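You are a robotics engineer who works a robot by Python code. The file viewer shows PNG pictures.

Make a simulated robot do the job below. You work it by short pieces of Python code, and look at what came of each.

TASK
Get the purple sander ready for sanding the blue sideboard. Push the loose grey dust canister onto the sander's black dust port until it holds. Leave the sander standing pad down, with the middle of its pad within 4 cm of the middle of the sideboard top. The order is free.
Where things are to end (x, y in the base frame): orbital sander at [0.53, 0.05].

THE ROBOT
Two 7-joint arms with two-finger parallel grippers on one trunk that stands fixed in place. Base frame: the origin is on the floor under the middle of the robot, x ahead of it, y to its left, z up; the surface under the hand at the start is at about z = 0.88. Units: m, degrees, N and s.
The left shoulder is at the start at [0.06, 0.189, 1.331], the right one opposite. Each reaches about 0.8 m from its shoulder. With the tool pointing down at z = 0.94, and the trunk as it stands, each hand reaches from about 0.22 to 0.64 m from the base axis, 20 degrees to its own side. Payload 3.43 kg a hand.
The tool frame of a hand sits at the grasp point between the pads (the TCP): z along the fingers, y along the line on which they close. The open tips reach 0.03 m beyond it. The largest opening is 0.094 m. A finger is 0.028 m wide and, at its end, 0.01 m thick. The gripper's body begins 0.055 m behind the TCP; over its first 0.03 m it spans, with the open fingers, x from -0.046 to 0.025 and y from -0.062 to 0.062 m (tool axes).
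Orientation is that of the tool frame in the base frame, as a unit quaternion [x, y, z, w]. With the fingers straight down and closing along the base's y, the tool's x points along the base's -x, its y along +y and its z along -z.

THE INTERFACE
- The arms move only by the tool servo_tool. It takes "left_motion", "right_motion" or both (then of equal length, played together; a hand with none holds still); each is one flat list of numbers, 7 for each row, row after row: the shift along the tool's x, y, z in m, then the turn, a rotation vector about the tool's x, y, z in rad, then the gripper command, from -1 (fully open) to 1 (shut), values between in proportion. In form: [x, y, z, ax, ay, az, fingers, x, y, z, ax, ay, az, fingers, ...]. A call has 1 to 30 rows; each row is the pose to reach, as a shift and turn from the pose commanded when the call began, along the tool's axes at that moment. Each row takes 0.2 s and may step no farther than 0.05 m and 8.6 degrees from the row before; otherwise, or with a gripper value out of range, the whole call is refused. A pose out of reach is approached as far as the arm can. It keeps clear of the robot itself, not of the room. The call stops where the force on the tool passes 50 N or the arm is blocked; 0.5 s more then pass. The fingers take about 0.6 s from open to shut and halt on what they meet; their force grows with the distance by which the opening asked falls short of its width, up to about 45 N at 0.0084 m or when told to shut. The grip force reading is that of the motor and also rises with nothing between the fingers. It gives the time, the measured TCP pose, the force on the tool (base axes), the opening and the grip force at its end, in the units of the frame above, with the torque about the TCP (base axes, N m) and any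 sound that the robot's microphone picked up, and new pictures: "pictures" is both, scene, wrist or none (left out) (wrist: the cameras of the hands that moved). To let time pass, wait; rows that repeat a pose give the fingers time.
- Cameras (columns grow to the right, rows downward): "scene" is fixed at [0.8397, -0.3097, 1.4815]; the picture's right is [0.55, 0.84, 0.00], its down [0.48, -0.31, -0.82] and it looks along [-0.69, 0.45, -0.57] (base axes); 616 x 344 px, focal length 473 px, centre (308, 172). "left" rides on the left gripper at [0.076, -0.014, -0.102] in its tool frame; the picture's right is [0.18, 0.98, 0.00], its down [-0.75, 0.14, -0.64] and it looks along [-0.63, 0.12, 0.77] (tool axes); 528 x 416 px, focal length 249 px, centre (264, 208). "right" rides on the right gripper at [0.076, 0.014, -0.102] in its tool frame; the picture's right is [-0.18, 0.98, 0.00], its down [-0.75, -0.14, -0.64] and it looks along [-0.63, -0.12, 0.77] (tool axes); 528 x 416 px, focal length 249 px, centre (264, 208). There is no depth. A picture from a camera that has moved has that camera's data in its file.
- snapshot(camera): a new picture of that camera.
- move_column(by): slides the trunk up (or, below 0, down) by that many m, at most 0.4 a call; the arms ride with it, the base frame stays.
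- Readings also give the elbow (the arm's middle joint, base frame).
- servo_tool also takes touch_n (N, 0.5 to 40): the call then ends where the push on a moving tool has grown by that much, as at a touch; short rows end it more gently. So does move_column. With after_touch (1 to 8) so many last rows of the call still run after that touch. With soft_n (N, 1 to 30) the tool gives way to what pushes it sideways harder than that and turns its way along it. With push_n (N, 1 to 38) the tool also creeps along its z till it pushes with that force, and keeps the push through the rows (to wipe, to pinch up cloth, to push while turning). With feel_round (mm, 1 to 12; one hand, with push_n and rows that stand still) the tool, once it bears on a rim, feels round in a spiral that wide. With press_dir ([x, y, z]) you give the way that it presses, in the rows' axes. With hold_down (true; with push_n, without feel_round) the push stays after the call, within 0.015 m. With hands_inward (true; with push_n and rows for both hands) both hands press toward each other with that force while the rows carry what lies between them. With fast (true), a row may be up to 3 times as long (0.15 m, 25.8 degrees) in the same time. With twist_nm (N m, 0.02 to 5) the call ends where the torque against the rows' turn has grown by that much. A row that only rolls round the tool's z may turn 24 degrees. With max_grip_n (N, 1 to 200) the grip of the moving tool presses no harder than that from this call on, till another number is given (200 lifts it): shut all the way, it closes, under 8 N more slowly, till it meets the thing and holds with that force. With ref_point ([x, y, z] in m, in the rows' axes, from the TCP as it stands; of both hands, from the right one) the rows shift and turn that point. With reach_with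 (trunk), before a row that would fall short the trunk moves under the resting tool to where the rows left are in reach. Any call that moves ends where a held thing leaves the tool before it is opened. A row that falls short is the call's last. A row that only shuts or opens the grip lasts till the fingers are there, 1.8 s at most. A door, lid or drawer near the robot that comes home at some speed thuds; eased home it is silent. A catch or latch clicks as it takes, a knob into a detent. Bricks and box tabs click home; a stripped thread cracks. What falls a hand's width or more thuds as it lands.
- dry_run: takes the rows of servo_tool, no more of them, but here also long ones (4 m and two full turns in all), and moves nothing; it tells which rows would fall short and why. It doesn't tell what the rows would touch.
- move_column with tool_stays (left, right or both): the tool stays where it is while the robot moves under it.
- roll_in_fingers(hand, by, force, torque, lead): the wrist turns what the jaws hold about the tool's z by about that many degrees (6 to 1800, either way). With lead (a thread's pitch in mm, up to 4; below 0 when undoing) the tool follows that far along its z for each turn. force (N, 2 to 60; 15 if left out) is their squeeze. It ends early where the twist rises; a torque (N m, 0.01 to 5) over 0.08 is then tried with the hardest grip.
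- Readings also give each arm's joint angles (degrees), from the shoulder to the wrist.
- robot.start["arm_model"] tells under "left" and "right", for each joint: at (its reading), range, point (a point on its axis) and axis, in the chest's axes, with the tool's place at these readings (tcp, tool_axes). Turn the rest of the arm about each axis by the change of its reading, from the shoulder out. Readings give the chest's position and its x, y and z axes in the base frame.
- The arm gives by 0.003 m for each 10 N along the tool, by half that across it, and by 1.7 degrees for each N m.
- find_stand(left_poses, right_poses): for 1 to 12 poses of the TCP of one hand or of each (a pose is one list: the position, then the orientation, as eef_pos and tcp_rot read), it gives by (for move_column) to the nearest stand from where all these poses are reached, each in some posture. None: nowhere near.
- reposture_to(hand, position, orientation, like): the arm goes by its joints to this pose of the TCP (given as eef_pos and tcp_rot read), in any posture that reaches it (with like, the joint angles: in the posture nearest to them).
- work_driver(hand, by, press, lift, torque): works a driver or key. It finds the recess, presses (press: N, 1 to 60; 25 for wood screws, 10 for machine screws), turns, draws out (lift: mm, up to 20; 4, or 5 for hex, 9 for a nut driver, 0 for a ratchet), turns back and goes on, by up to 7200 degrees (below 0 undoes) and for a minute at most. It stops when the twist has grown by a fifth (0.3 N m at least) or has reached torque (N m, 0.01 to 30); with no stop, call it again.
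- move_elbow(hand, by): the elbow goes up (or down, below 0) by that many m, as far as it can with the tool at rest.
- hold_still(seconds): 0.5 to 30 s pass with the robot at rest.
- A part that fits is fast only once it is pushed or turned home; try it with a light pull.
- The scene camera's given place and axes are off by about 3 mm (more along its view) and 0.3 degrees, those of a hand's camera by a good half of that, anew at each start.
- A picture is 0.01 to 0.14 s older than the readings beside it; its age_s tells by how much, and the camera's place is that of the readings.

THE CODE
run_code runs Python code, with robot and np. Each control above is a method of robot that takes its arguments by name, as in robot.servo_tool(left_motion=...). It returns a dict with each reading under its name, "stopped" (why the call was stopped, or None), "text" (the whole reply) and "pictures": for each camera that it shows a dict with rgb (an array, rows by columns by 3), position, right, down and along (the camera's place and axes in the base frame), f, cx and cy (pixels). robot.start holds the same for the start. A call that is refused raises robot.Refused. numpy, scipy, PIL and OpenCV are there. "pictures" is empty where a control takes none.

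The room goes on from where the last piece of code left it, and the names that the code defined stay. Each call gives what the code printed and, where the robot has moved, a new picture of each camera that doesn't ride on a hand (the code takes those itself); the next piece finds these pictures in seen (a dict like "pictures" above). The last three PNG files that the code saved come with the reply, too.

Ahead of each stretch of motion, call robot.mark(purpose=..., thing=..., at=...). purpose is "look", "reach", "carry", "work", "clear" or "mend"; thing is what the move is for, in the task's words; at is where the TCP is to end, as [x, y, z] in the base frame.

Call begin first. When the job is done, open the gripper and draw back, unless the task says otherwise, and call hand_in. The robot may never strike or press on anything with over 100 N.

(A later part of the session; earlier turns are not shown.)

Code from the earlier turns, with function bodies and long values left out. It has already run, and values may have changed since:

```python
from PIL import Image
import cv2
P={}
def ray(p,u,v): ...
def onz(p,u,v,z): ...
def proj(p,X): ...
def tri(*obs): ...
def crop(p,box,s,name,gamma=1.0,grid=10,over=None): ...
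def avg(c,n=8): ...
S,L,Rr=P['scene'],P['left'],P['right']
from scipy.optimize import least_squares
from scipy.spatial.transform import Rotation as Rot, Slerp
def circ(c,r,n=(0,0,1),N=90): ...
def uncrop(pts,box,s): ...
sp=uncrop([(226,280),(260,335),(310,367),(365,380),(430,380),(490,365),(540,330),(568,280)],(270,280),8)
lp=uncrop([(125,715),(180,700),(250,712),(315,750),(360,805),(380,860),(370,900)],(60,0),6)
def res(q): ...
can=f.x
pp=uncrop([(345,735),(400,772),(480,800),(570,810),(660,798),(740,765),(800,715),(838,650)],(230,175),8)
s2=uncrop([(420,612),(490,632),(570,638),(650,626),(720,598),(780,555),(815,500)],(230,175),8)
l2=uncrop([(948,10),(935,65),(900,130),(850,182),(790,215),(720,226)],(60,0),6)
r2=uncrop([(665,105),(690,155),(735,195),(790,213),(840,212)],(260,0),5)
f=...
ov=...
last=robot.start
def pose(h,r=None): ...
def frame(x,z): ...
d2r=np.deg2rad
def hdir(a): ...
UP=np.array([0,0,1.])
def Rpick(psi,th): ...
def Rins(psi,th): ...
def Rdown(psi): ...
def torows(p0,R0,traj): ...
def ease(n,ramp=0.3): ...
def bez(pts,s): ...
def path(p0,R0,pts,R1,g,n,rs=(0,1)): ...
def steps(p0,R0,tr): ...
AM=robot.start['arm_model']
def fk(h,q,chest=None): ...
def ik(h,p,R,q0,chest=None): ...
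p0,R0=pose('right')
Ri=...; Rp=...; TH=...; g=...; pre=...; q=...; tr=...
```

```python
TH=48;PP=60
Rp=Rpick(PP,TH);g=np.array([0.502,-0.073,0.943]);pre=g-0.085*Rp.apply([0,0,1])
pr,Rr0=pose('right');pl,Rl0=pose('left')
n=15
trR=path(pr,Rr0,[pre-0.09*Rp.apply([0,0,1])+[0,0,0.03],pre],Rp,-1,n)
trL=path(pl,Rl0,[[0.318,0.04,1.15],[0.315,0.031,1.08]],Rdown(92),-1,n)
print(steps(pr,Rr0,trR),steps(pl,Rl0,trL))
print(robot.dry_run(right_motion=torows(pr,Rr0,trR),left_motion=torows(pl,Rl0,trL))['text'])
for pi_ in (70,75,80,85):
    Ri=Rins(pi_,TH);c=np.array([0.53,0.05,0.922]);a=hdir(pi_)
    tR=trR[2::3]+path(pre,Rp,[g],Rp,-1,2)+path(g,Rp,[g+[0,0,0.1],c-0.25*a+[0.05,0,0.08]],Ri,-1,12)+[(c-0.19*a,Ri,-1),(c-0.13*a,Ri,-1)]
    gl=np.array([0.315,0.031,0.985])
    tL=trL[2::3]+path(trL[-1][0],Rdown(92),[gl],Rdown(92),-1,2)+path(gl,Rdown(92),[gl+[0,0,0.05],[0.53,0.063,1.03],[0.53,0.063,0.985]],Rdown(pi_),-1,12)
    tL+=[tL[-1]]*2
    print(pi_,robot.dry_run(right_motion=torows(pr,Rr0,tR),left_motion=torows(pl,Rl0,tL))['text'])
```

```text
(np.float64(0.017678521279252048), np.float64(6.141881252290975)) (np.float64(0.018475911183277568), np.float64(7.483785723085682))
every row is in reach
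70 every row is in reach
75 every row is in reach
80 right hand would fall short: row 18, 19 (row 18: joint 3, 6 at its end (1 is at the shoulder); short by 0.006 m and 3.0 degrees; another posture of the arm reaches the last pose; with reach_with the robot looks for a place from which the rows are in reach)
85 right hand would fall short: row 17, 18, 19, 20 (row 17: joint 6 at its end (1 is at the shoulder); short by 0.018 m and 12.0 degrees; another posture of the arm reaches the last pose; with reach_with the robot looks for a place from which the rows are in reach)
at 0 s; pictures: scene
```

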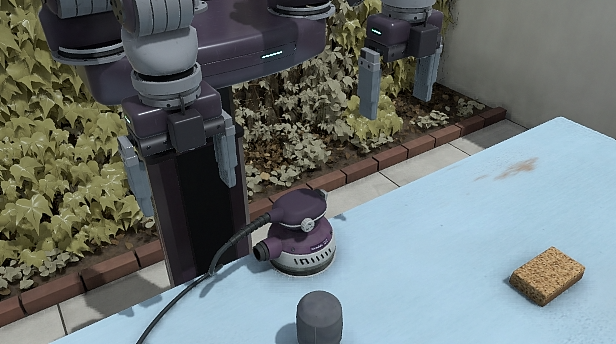

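```python
TH=45
Rp=Rpick(PP,TH);pre=g-0.085*Rp.apply([0,0,1])
trR=path(pr,Rr0,[pre-0.08*Rp.apply([0,0,1])+[0.01,0,0.04],pre],Rp,-1,n)
LOG=[]
def go(L=None,R=None,baseL=None,baseR=None,pictures='both',**kw):
    global last
    a={}
    if L is not None: a['left_motion']=torows(*(baseL or pose('left')),L)
    if R is not None: a['right_motion']=torows(*(baseR or pose('right')),R)
    r=robot.servo_tool(pictures=pictures,**a,**kw)
    last={**last,**r};LOG.append(r);print(r['text']);return r
t=robot.dry_run(right_motion=torows(pr,Rr0,trR),left_motion=torows(pl,Rl0,trL))['text'];print(t)
if t.startswith('every'):
    robot.mark(purpose='reach',thing='grey dust canister (right hand) and purple sander (left hand)',at=[float(v) for v in g])
    go(trL,trR)
    P1={c:avg(c) for c in P}
    for c in P1: crop(P1[c],(0,0,P1[c]['rgb'].shape[1],P1[c]['rgb'].shape[0]),2,c+'1.png',0.8,grid=50)
```

```text
every row is in reach
time: 4.2
left_eef_pos: [0.3148, 0.0295, 1.0798]
left_tcp_rot: [0.694, 0.72, 0.0, 0.003]
left_ft_force: [-0.3, -0.5, 0.5]
left_ft_torque: [0.01, -0.03, 0.04]
left_width: 0.094
left_gripper_force: 0.1
left_joint angles: [-31.9, 30.5, 16.5, 123.9, 0.4, 8.8, -56.4]
left_elbow: [0.2465, 0.0706, 1.5471]
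right_eef_pos: [0.4707, -0.1237, 1.0025]
right_tcp_rot: [-0.462, 0.8, 0.192, 0.332]
right_ft_force: [-0.8, 0.4, 0.5]
right_ft_torque: [0.03, 0.02, -0.01]
right_width: 0.0941
right_gripper_force: 0.1
right_joint angles: [10.3, 25.6, 84.4, 47.4, 85.8, 41.9, -147.5]
right_elbow: [0.2613, -0.2262, 1.3851]
left joints allow a turn about the tool's z of: [110.0, -230.0]
right joints allow a turn about the tool's z of: [350.0, -30.0]
trunk travel left (down, up): [-0.903, 0.087]
chest position: [0.0021, -0.0012, 1.3289]
chest axes: [[1.0, 0.0, -0.0015], [0.0, 1.0, 0.0006], [0.0015, -0.0006, 1.0]]
at 4 s; pictures: scene, scene1.png, left1.png, right1.png
```

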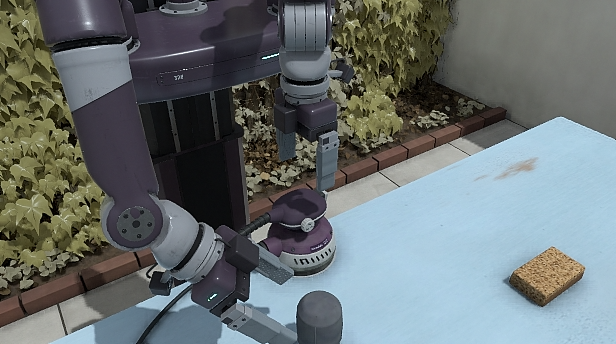

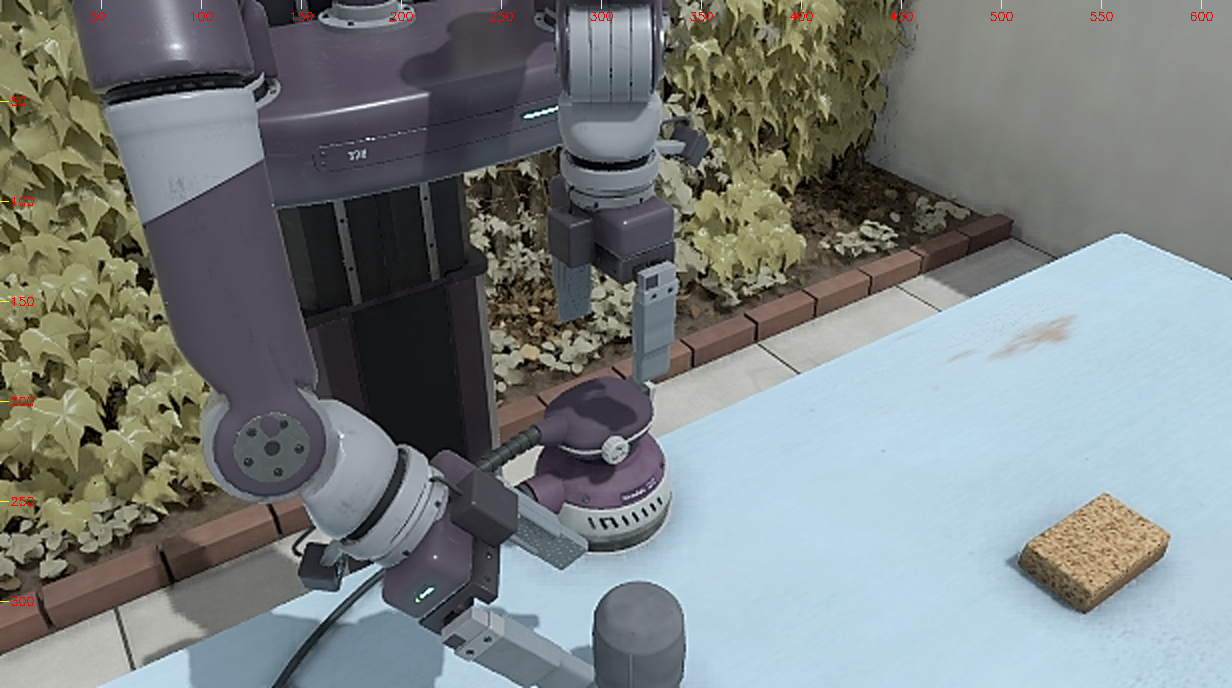

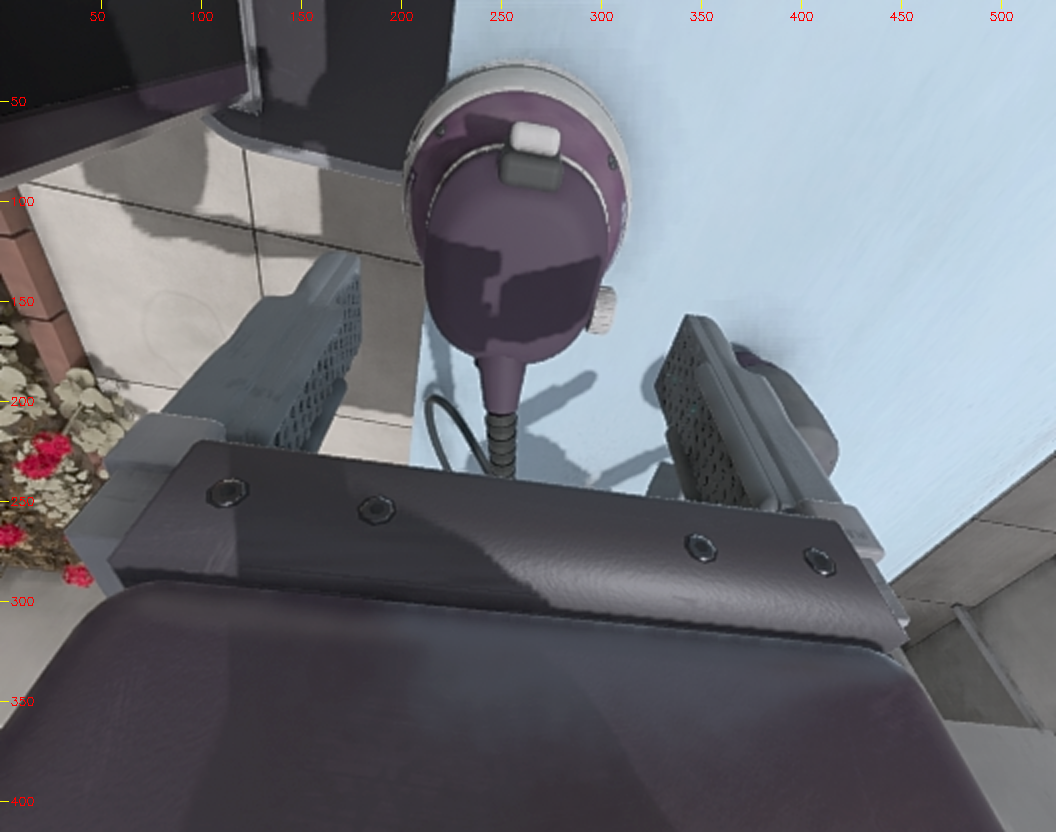

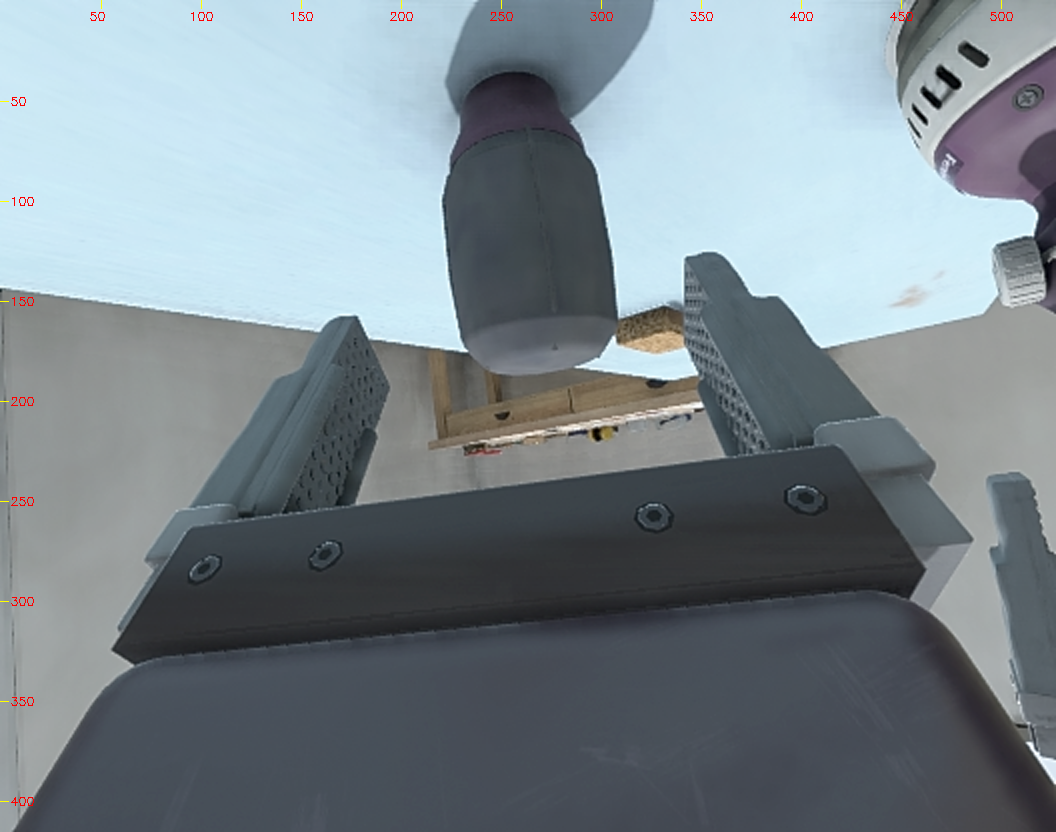

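```python
L1,R1,S1=P1['left'],P1['right'],P1['scene']
crop(L1,(190,20,330,220),6,'a.png',0.7)
crop(R1,(205,25,325,200),6,'b.png',0.7)
crop(R1,(430,0,528,170),6,'c.png',0.7)
```

```text
at 4 s; pictures: a.png, b.png, c.png
```

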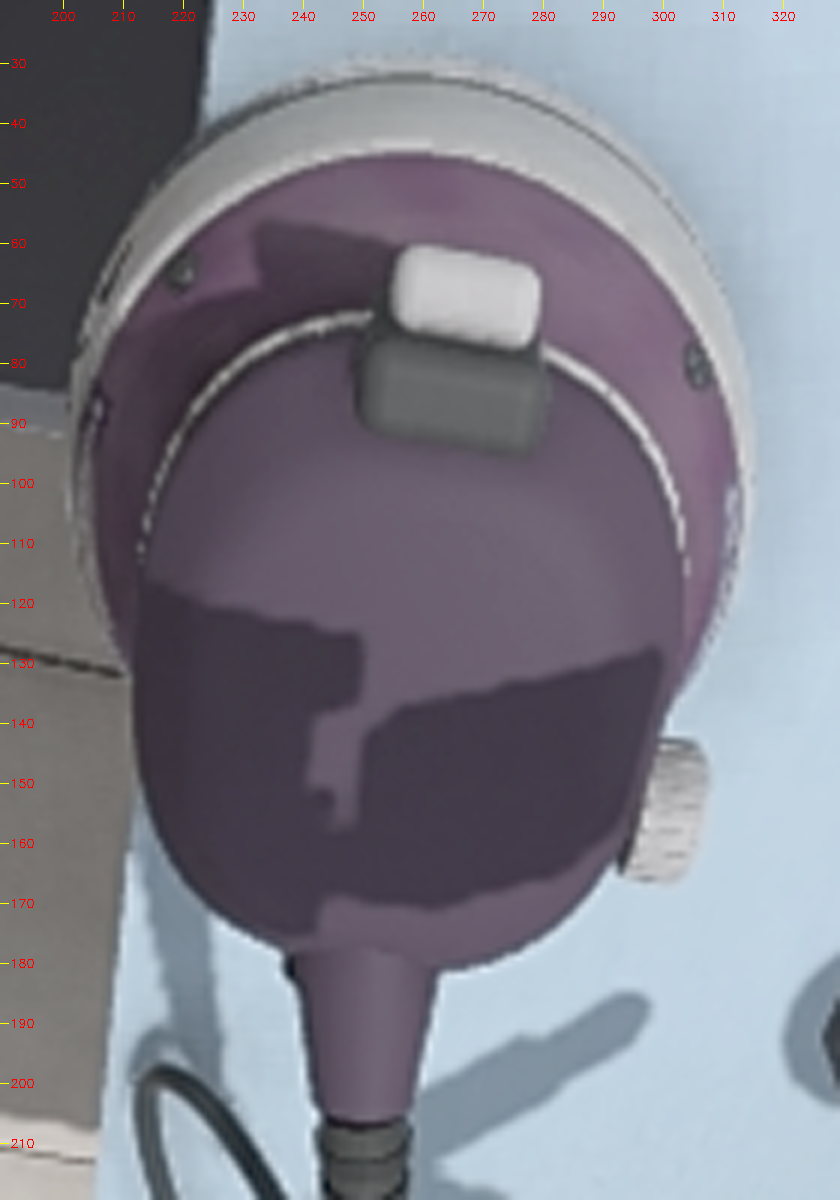

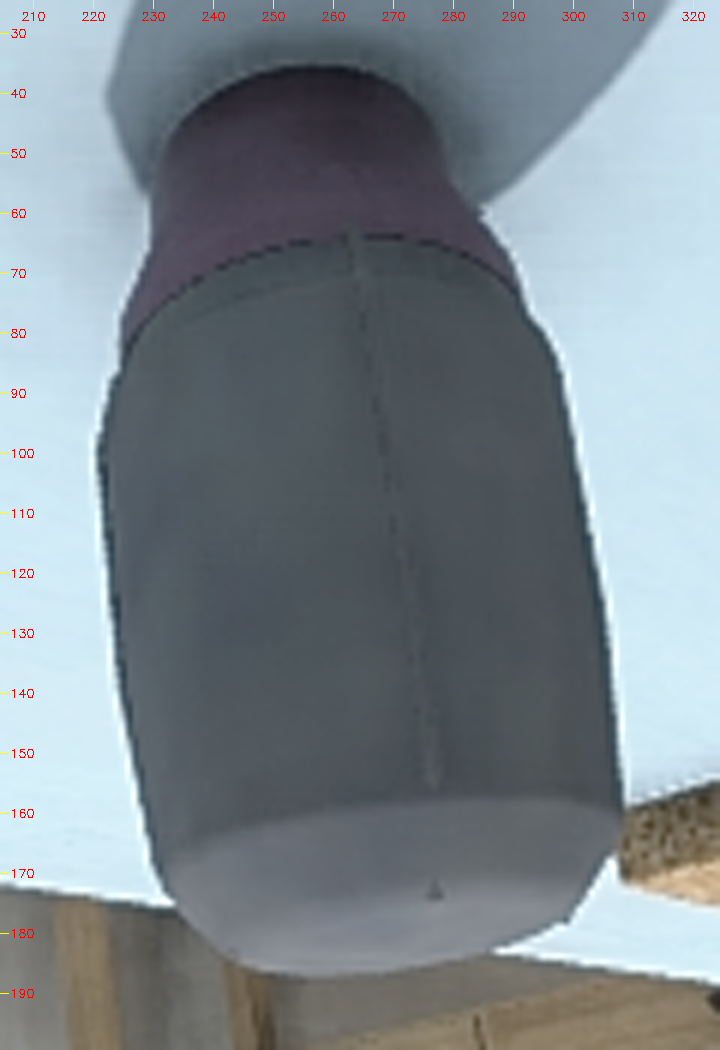

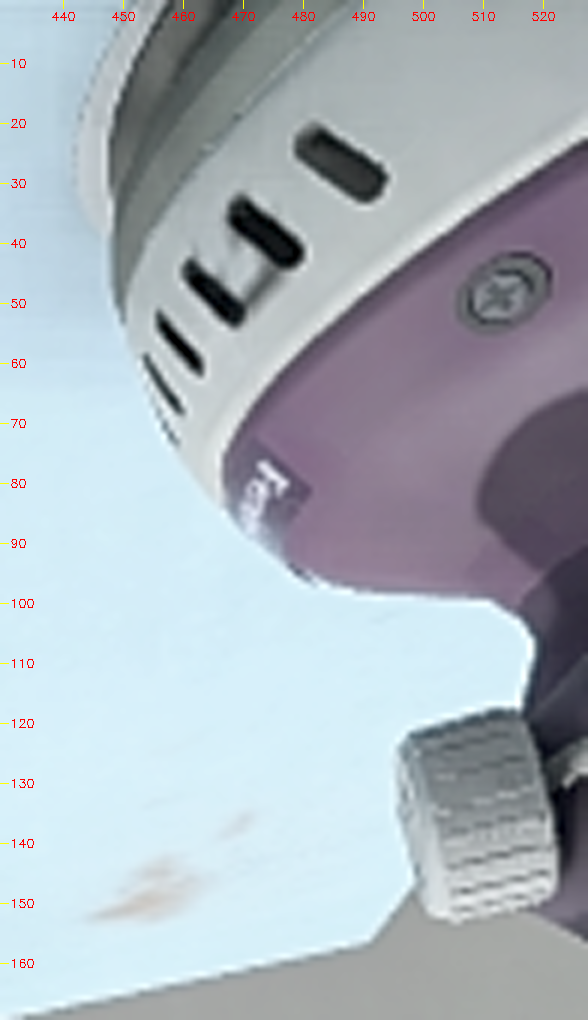

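```python
def ray(p,u,v):
    d=p['along']+p['right']*(u+.5-p['cx'])/p['f']+p['down']*(v+.5-p['cy'])/p['f']
    return np.array(p['position']),d/np.linalg.norm(d)
def proj(p,X):
    X=np.asarray(X,float)-p['position']; z=X@p['along']
    return np.stack([p['cx']-.5+p['f']*(X@p['right'])/z,p['cy']-.5+p['f']*(X@p['down'])/z],-1)
np.set_printoptions(precision=4,suppress=True)
def T(name,*o):
    X,e=tri(*o);print(name,X,np.round(np.array(e)*1000,1));return X
s1=T('screw front+x',(S,330.5,232),(L,201.3,25.5),(L1,305.8,80))
T('screw front+x',(L,201.3,25.5),(L1,305.8,80))
s2_=T('screw rear+x',(S,292.5,248.5),(Rr,404,29),(R1,513.5,48.3))
T('screw rear+x',(Rr,404,29),(R1,513.5,48.3))
print('screw front -x',onz(L1,219.3,64.7,0.928),'+x',onz(L1,305.8,80,0.928))
T('dial centre',(S,307,224.5),(L,143,23.5),(L1,300.5,154.5),(R1,509,135),(Rr,452.5,37))
T('relief',(S,267,217),(L1,250,204))
T('can dot',(L,105.5,131),(R1,277,173))
T('cable loop',(S,221,265.5),(L1,215,198.5))
def ortho(p,z,c,half,s=6000,name='o.png',yaw=90,gamma=0.7):
    n=int(2*half*s);ii=(np.arange(n)+.5)/s-half
    ey=hdir(yaw);ex=hdir(yaw-90)
    X=np.array([c[0],c[1],z])+ii[None,:,None]*ex-ii[:,None,None]*ey
    uv=proj(p,X).astype(np.float32)
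    a=cv2.remap(((p['rgb']/255.)**gamma*255).astype(np.uint8),uv[...,0],uv[...,1],cv2.INTER_CUBIC)
    o=a.copy()
    for k in np.arange(-int(half*100),int(half*100)+1):
        q=int((k/100+half)*s);col=(255,0,0) if k==0 else (255,255,0)
        cv2.line(o,(q,0),(q,n),col,1);cv2.line(o,(0,q),(n,q),col,1)
        cv2.putText(o,str(k*10),(q+2,12),0,0.4,(255,0,0),1);cv2.putText(o,str(-k*10),(2,q-2),0,0.4,(255,0,0),1)
    Image.fromarray(cv2.addWeighted(a,0.6,o,0.4,0)).save(name)
ortho(L1,0.978,(0.315,0.018),0.08,name='a.png')
# canister
bx=(205,25)
base=uncrop([(170,135),(200,103),(250,76),(310,64),(370,73),(415,102),(437,135)],bx,6)
sh=uncrop([(172,862),(240,830),(330,808),(430,797),(520,796),(600,805)],bx,6)
def res(q):
    return [np.linalg.norm(onz(p,u,v,q[2])[:2]-q[:2])-q[3] for p,ps in((S,sp),(L,lp)) for u,v in ps]
def dcirc(p,pts,c,r,n=(0,0,1)):
    uv=proj(p,circ(c,r,n,720));out=[]
    cen=uv.mean(0)
    for q in pts:
        i=np.argmin(np.linalg.norm(uv-q,axis=1));t=uv[(i+1)%720]-uv[i-1];t/=np.linalg.norm(t);out.append(t[0]*(q[1]-uv[i][1])-t[1]*(q[0]-uv[i][0]))
    return out
def raydist(p,u,v,c,n):
    o,d=ray(p,u,v);m=np.cross(d,n);m/=np.linalg.norm(m)
    A=np.stack([d,-np.array(n,float)],1);t=np.linalg.lstsq(A,np.array(c)-o,rcond=None)[0]
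    return (o-c)@m,t[1]
def res(q):
    c=np.array([q[0],q[1],q[2]])
    r=dcirc(S,sp,c,q[3])+dcirc(L,lp,c,q[3])+dcirc(R1,sh,c,q[3])+dcirc(R1,base,[q[0],q[1],q[4]],q[5])
    r+=[(abs(raydist(R1,u,v,c,UP)[0])-q[3])*2000 for u,v in uncrop([(160,880),(623,820)],bx,6)]
    return r
f=least_squares(res,[0.502,-0.073,0.97,0.029,0.88,0.02]);print(f.x,np.round(f.fun,1));cf=f.x
cc=np.array([cf[0],cf[1],0.88])
for uv in uncrop([(160,160),(150,230),(122,330),(97,450),(103,540),(118,680),(140,800),(160,885),(230,960),(441,140),(452,185),(520,285),(557,360),(580,480),(607,640),(618,750),(623,820),(567,922)],bx,6):
    print(np.round(np.array(raydist(R1,*uv,cc,UP))*1000,1),end=' ')
```

```text
screw front+x [0.3513 0.0566 0.9275] [0.7 2.3 2. ]
screw front+x [0.3549 0.0515 0.9021] [1.7 1.7]
screw rear+x [ 0.3494 -0.0191  0.9299] [2.  1.3 1.9]
screw rear+x [ 0.3487 -0.0201  0.932 ] [0.9 0.9]
screw front -x [0.2692 0.0529 0.928 ] +x [0.3496 0.0581 0.928 ]
dial centre [0.3563 0.0053 0.9764] [2.4 1.6 1.3 1.6 1.2]
relief [ 0.3206 -0.0491  0.99  ] [1.7 1.7]
can dot [ 0.4936 -0.0643  0.974 ] [4.3 4.3]
cable loop [ 0.2819 -0.1255  0.8932] [5.3 5.3]
[ 0.5011 -0.0704  0.9726  0.0305  0.8778  0.0204] [ 0.4  1.9  2.4  2.3  2.4  2.6  2.2  1.   0.5 -0.5 -0.7 -0.8 -1.3 -1.4
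 -2.  -0.5 -0.2 -0.4 -0.8 -1.  -0.2 -1.3 -0.6  0.   0.6  0.7  0.3  0.3
 -3.2  1. ]
[17.2 -7.8] [19.7  2.3] [25.1 16.6] [30.2 33.5] [30.9 45.9] [31.1 64.8] [30.1 80.8] [28.9 92.1] [ 21.2 102.6] [-20.8  -3.6] [-21.4   3. ] [-28.2  19.6] [-31.4  31.1] [-32.   47.7] [-32.4  69.2] [-31.7  83.5] [-31.   92.4] [-22.2 103.8]
at 4 s; pictures: a.png
```

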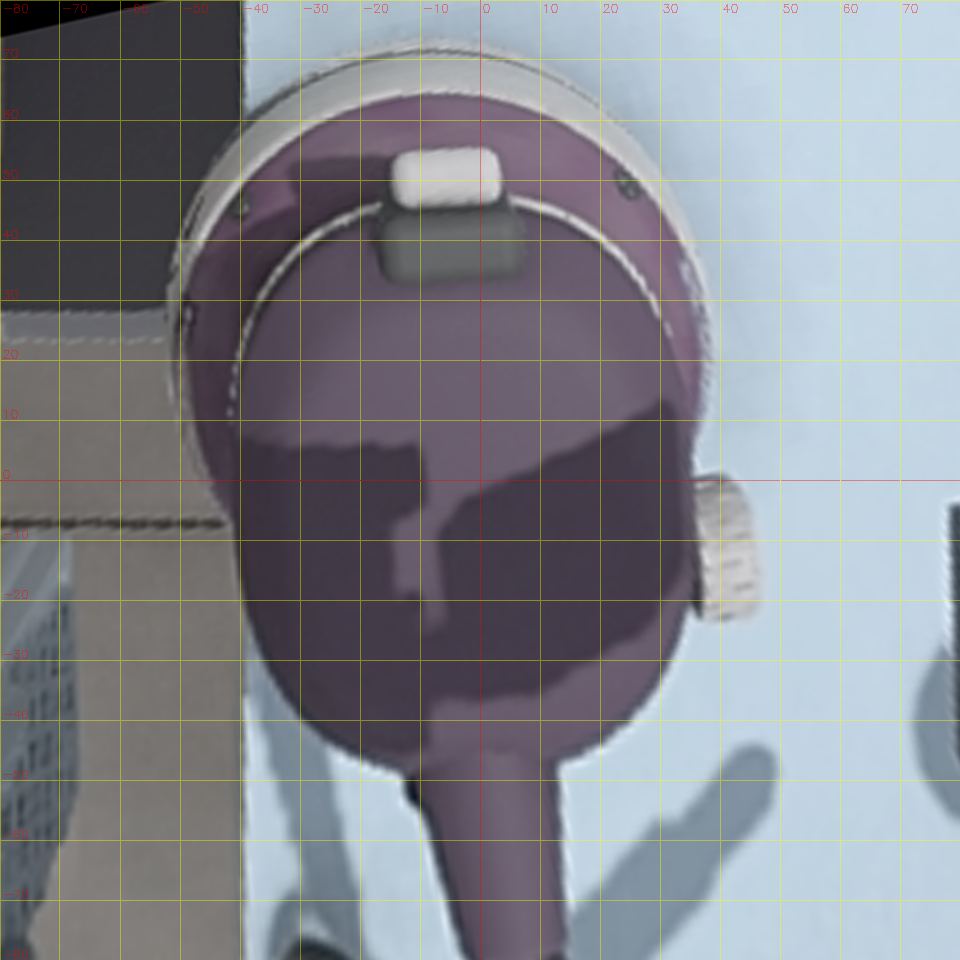

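```python
sc0=np.array([0.3122,0.018,0.88]);SY=94
gl=sc0+0.0165*hdir(SY)+[0,0,0.108]
g=np.array([0.5005,-0.0715,0.947])
pr,Rr0=pose('right');pl,Rl0=pose('left')
n=9
trL=path(pl,Rl0,[gl+[0,0,0.06],gl+[0,0,0.03],gl],Rdown(SY),-1,n,rs=(0,0.5))
trR=path(pr,Rr0,[g],Rp,-1,n)
robot.mark(purpose='reach',thing='grey dust canister (right hand) and purple sander (left hand)',at=[float(v) for v in g])
go(trL,trR)
P2={c:avg(c) for c in P}
for c in P2: crop(P2[c],(0,0,P2[c]['rgb'].shape[1],P2[c]['rgb'].shape[0]),2,c+'1.png',0.8,grid=50)
```

```text
time: 6.5
left_eef_pos: [0.3107, 0.0349, 0.9894]
left_tcp_rot: [0.682, 0.731, -0.002, -0.002]
left_ft_force: [-0.4, -0.2, -1.2]
left_ft_torque: [0.0, -0.01, 0.01]
left_width: 0.094
left_gripper_force: 0.0
left_joint angles: [-31.7, 45.0, 23.4, 114.7, -0.8, -3.0, -53.6]
left_elbow: [0.2927, 0.0439, 1.4656]
right_eef_pos: [0.5002, -0.0713, 0.9499]
right_tcp_rot: [-0.462, 0.8, 0.192, 0.332]
right_ft_force: [-0.7, 1.3, 0.2]
right_ft_torque: [-0.02, 0.02, 0.03]
right_width: 0.0941
right_gripper_force: 0.1
right_joint angles: [1.3, 44.0, 78.2, 34.2, 92.8, 38.5, -145.8]
right_elbow: [0.2838, -0.1934, 1.329]
left joints allow a turn about the tool's z of: [280.0, -360.0]
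right joints allow a turn about the tool's z of: [340.0, -40.0]
trunk travel left (down, up): [-0.903, 0.087]
chest position: [0.0024, -0.0011, 1.3289]
chest axes: [[1.0, 0.0, -0.0017], [0.0, 1.0, 0.0005], [0.0017, -0.0005, 1.0]]
at 6 s; pictures: scene, scene1.png, left1.png, right1.png
```

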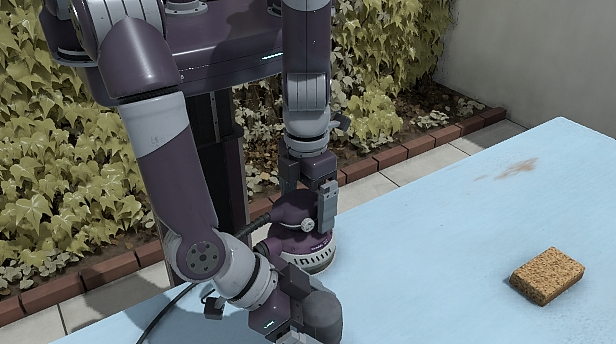

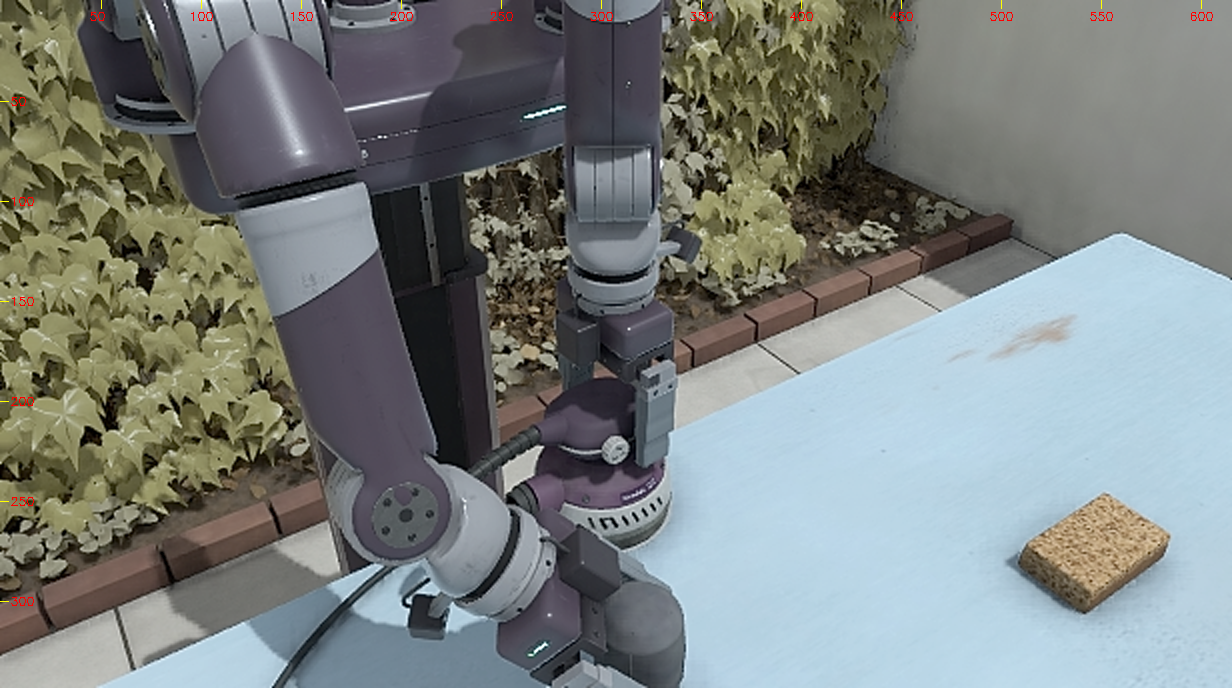

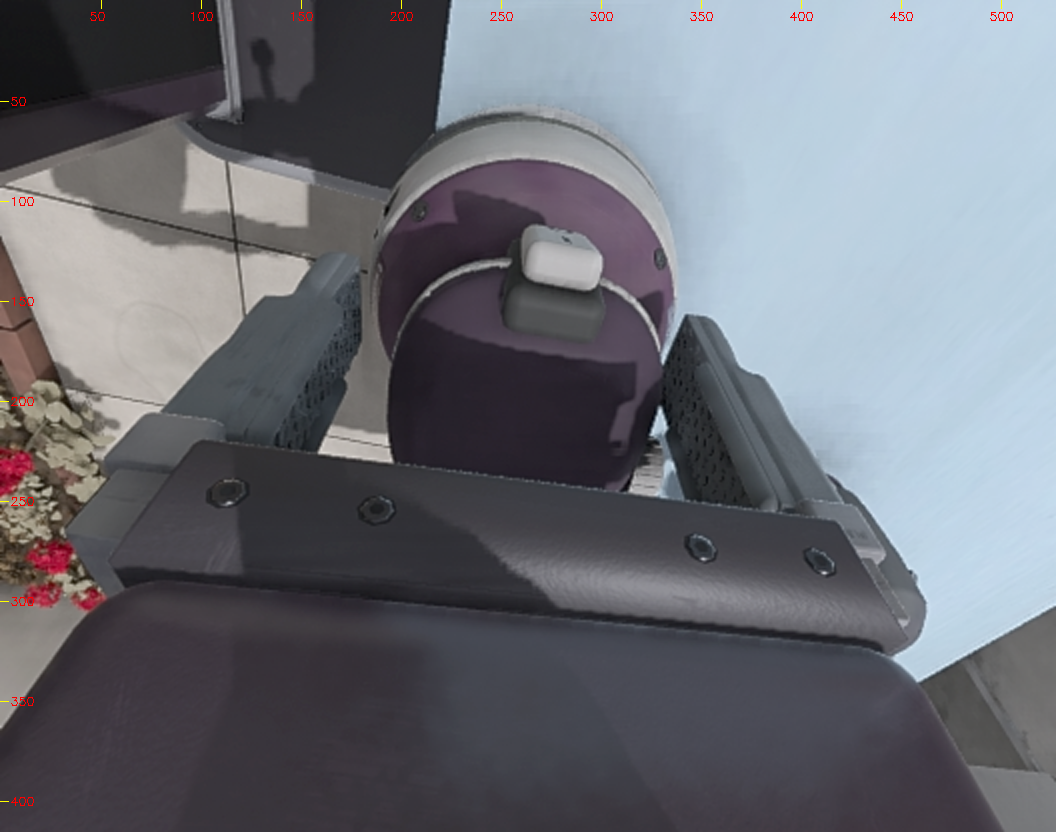

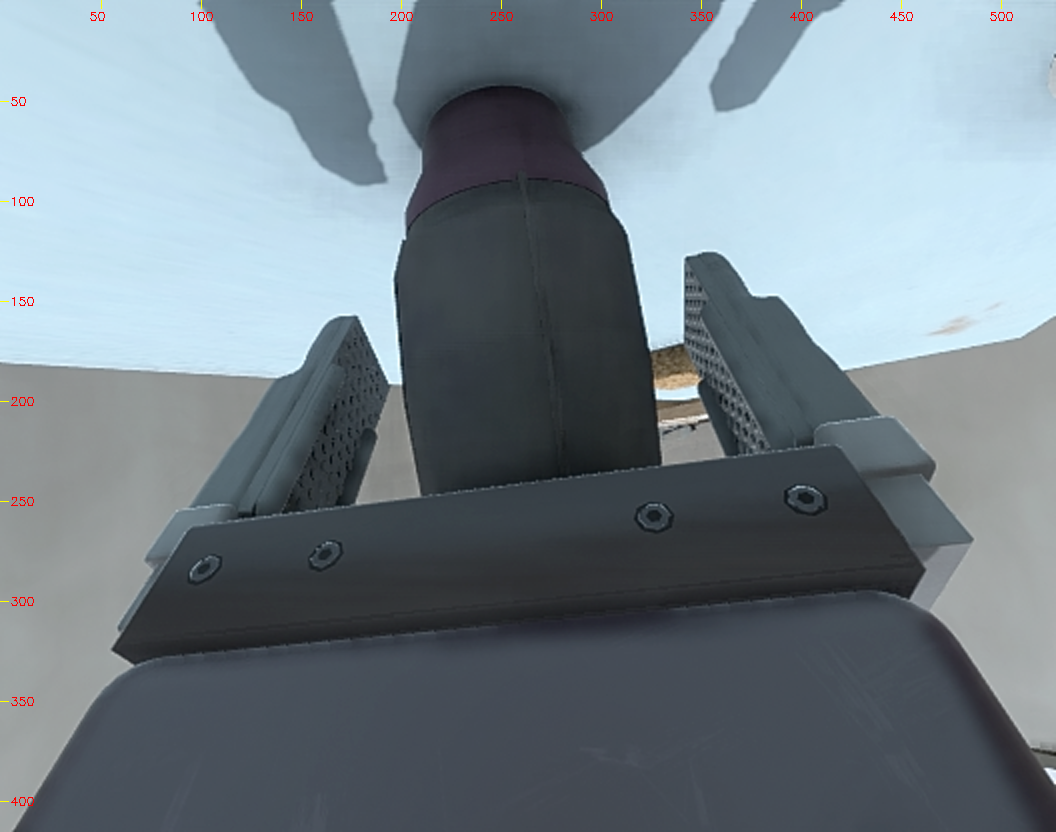

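```python
L2,R2,S2=P2['left'],P2['right'],P2['scene']
def fingers(h,w=None):
    p,R=pose(h);w=w or last[h+'_width'];pts=[]
    for s in(-1,1):
        for z in np.linspace(-0.03,0.03,16):
            for x in(-0.014,0.014): pts.append([x,s*w/2,z])
        for x in np.linspace(-0.014,0.014,8): pts.append([x,s*w/2,0.03])
    return p+R.apply(pts)
crop(S2,(265,165,350,260),9,'a.png',0.7,over=[(fingers('left'),(255,0,0)),(fingers('left',0.076),(0,255,0))])
crop(L2,(140,40,380,260),4,'b.png',0.6,over=[(fingers('left'),(255,0,0)),(fingers('left',0.076),(0,255,0))])
crop(R2,(150,30,380,260),4,'c.png',0.6,over=[(fingers('right'),(255,0,0))]+[(circ([0.5005,-0.0715,z],r),(0,255,0)) for z,r in[(0.878,0.0203),(0.899,0.0266),(0.912,0.0305),(0.945,0.0315)]])
```

```text
at 6 s; pictures: a.png, b.png, c.png
```

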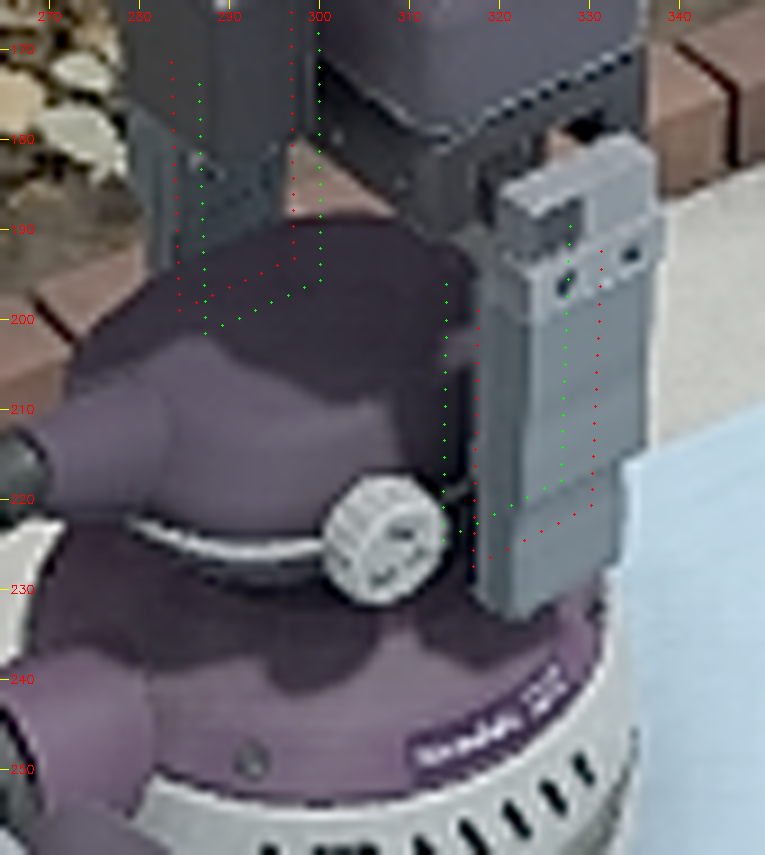

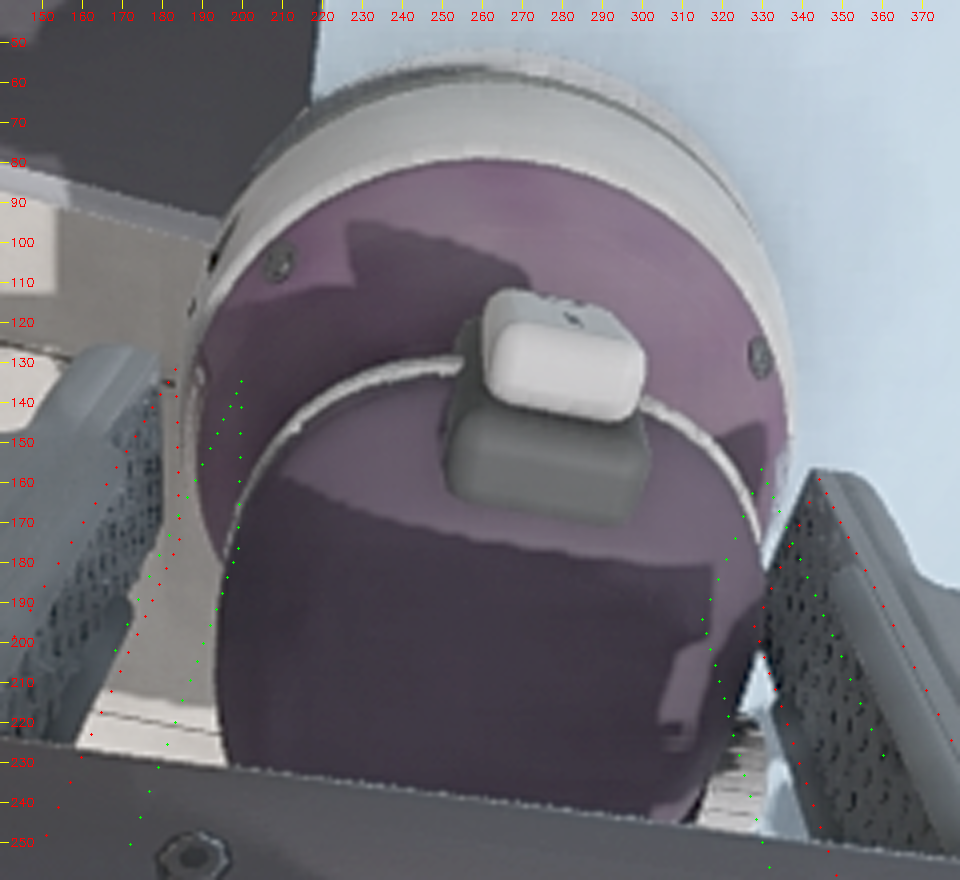

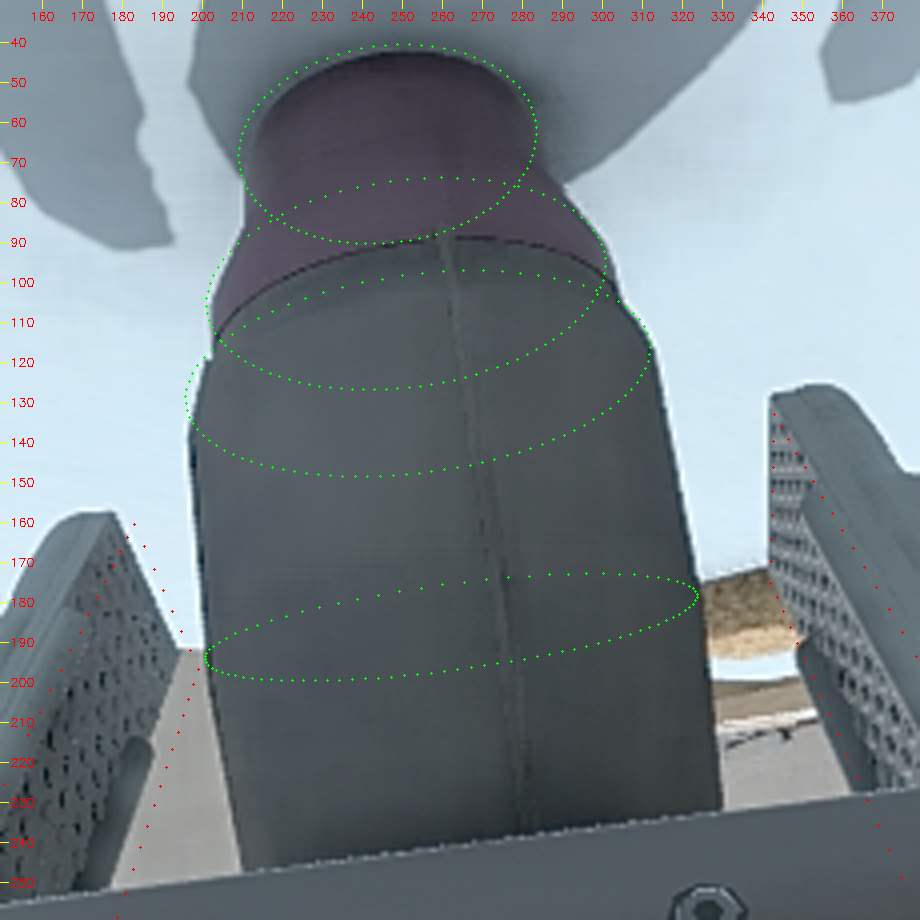

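```python
robot.mark(purpose='reach',thing='grey dust canister (right hand) and purple sander (left hand)',at=[float(v) for v in g])
go([(*pose('left'),1)]*3,[(*pose('right'),1)]*3)
P3={c:avg(c) for c in P}; ST3=dict(last)
L3,R3,S3=P3['left'],P3['right'],P3['scene']
crop(S3,(245,165,360,290),8,'a.png',0.7)
crop(L3,(140,40,380,260),4,'b.png',0.6)
crop(R3,(150,30,380,260),4,'c.png',0.6)
```

```text
time: 7.6
left_eef_pos: [0.3106, 0.035, 0.9884]
left_tcp_rot: [0.681, 0.732, -0.003, -0.004]
left_ft_force: [0.8, -0.8, 0.2]
left_mean force: [1.41, -0.15, 0.17]
left_ft_torque: [-0.01, 0.21, 0.04]
left_width: 0.0779
left_gripper_force: 44.8
left_joint angles: [-31.4, 45.6, 22.6, 115.1, -4.9, -2.9, -49.8]
left_elbow: [0.2932, 0.0444, 1.4683]
right_eef_pos: [0.5, -0.0728, 0.9486]
right_tcp_rot: [-0.463, 0.799, 0.19, 0.334]
right_ft_force: [0.5, -0.5, 1.6]
right_mean force: [0.19, 0.18, 0.48]
right_ft_torque: [-0.03, 0.0, 0.01]
right_width: 0.0617
right_gripper_force: 44.7
right_joint angles: [1.3, 43.8, 78.7, 34.0, 93.2, 38.4, -146.4]
right_elbow: [0.2866, -0.1936, 1.3296]
left joints allow a turn about the tool's z of: [280.0, -360.0]
right joints allow a turn about the tool's z of: [340.0, -40.0]
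trunk travel left (down, up): [-0.903, 0.087]
chest position: [0.0018, -0.0013, 1.329]
chest axes: [[1.0, 0.0, -0.002], [0.0, 1.0, 0.0009], [0.002, -0.0009, 1.0]]
at 8 s; pictures: scene, a.png, b.png, c.png
```

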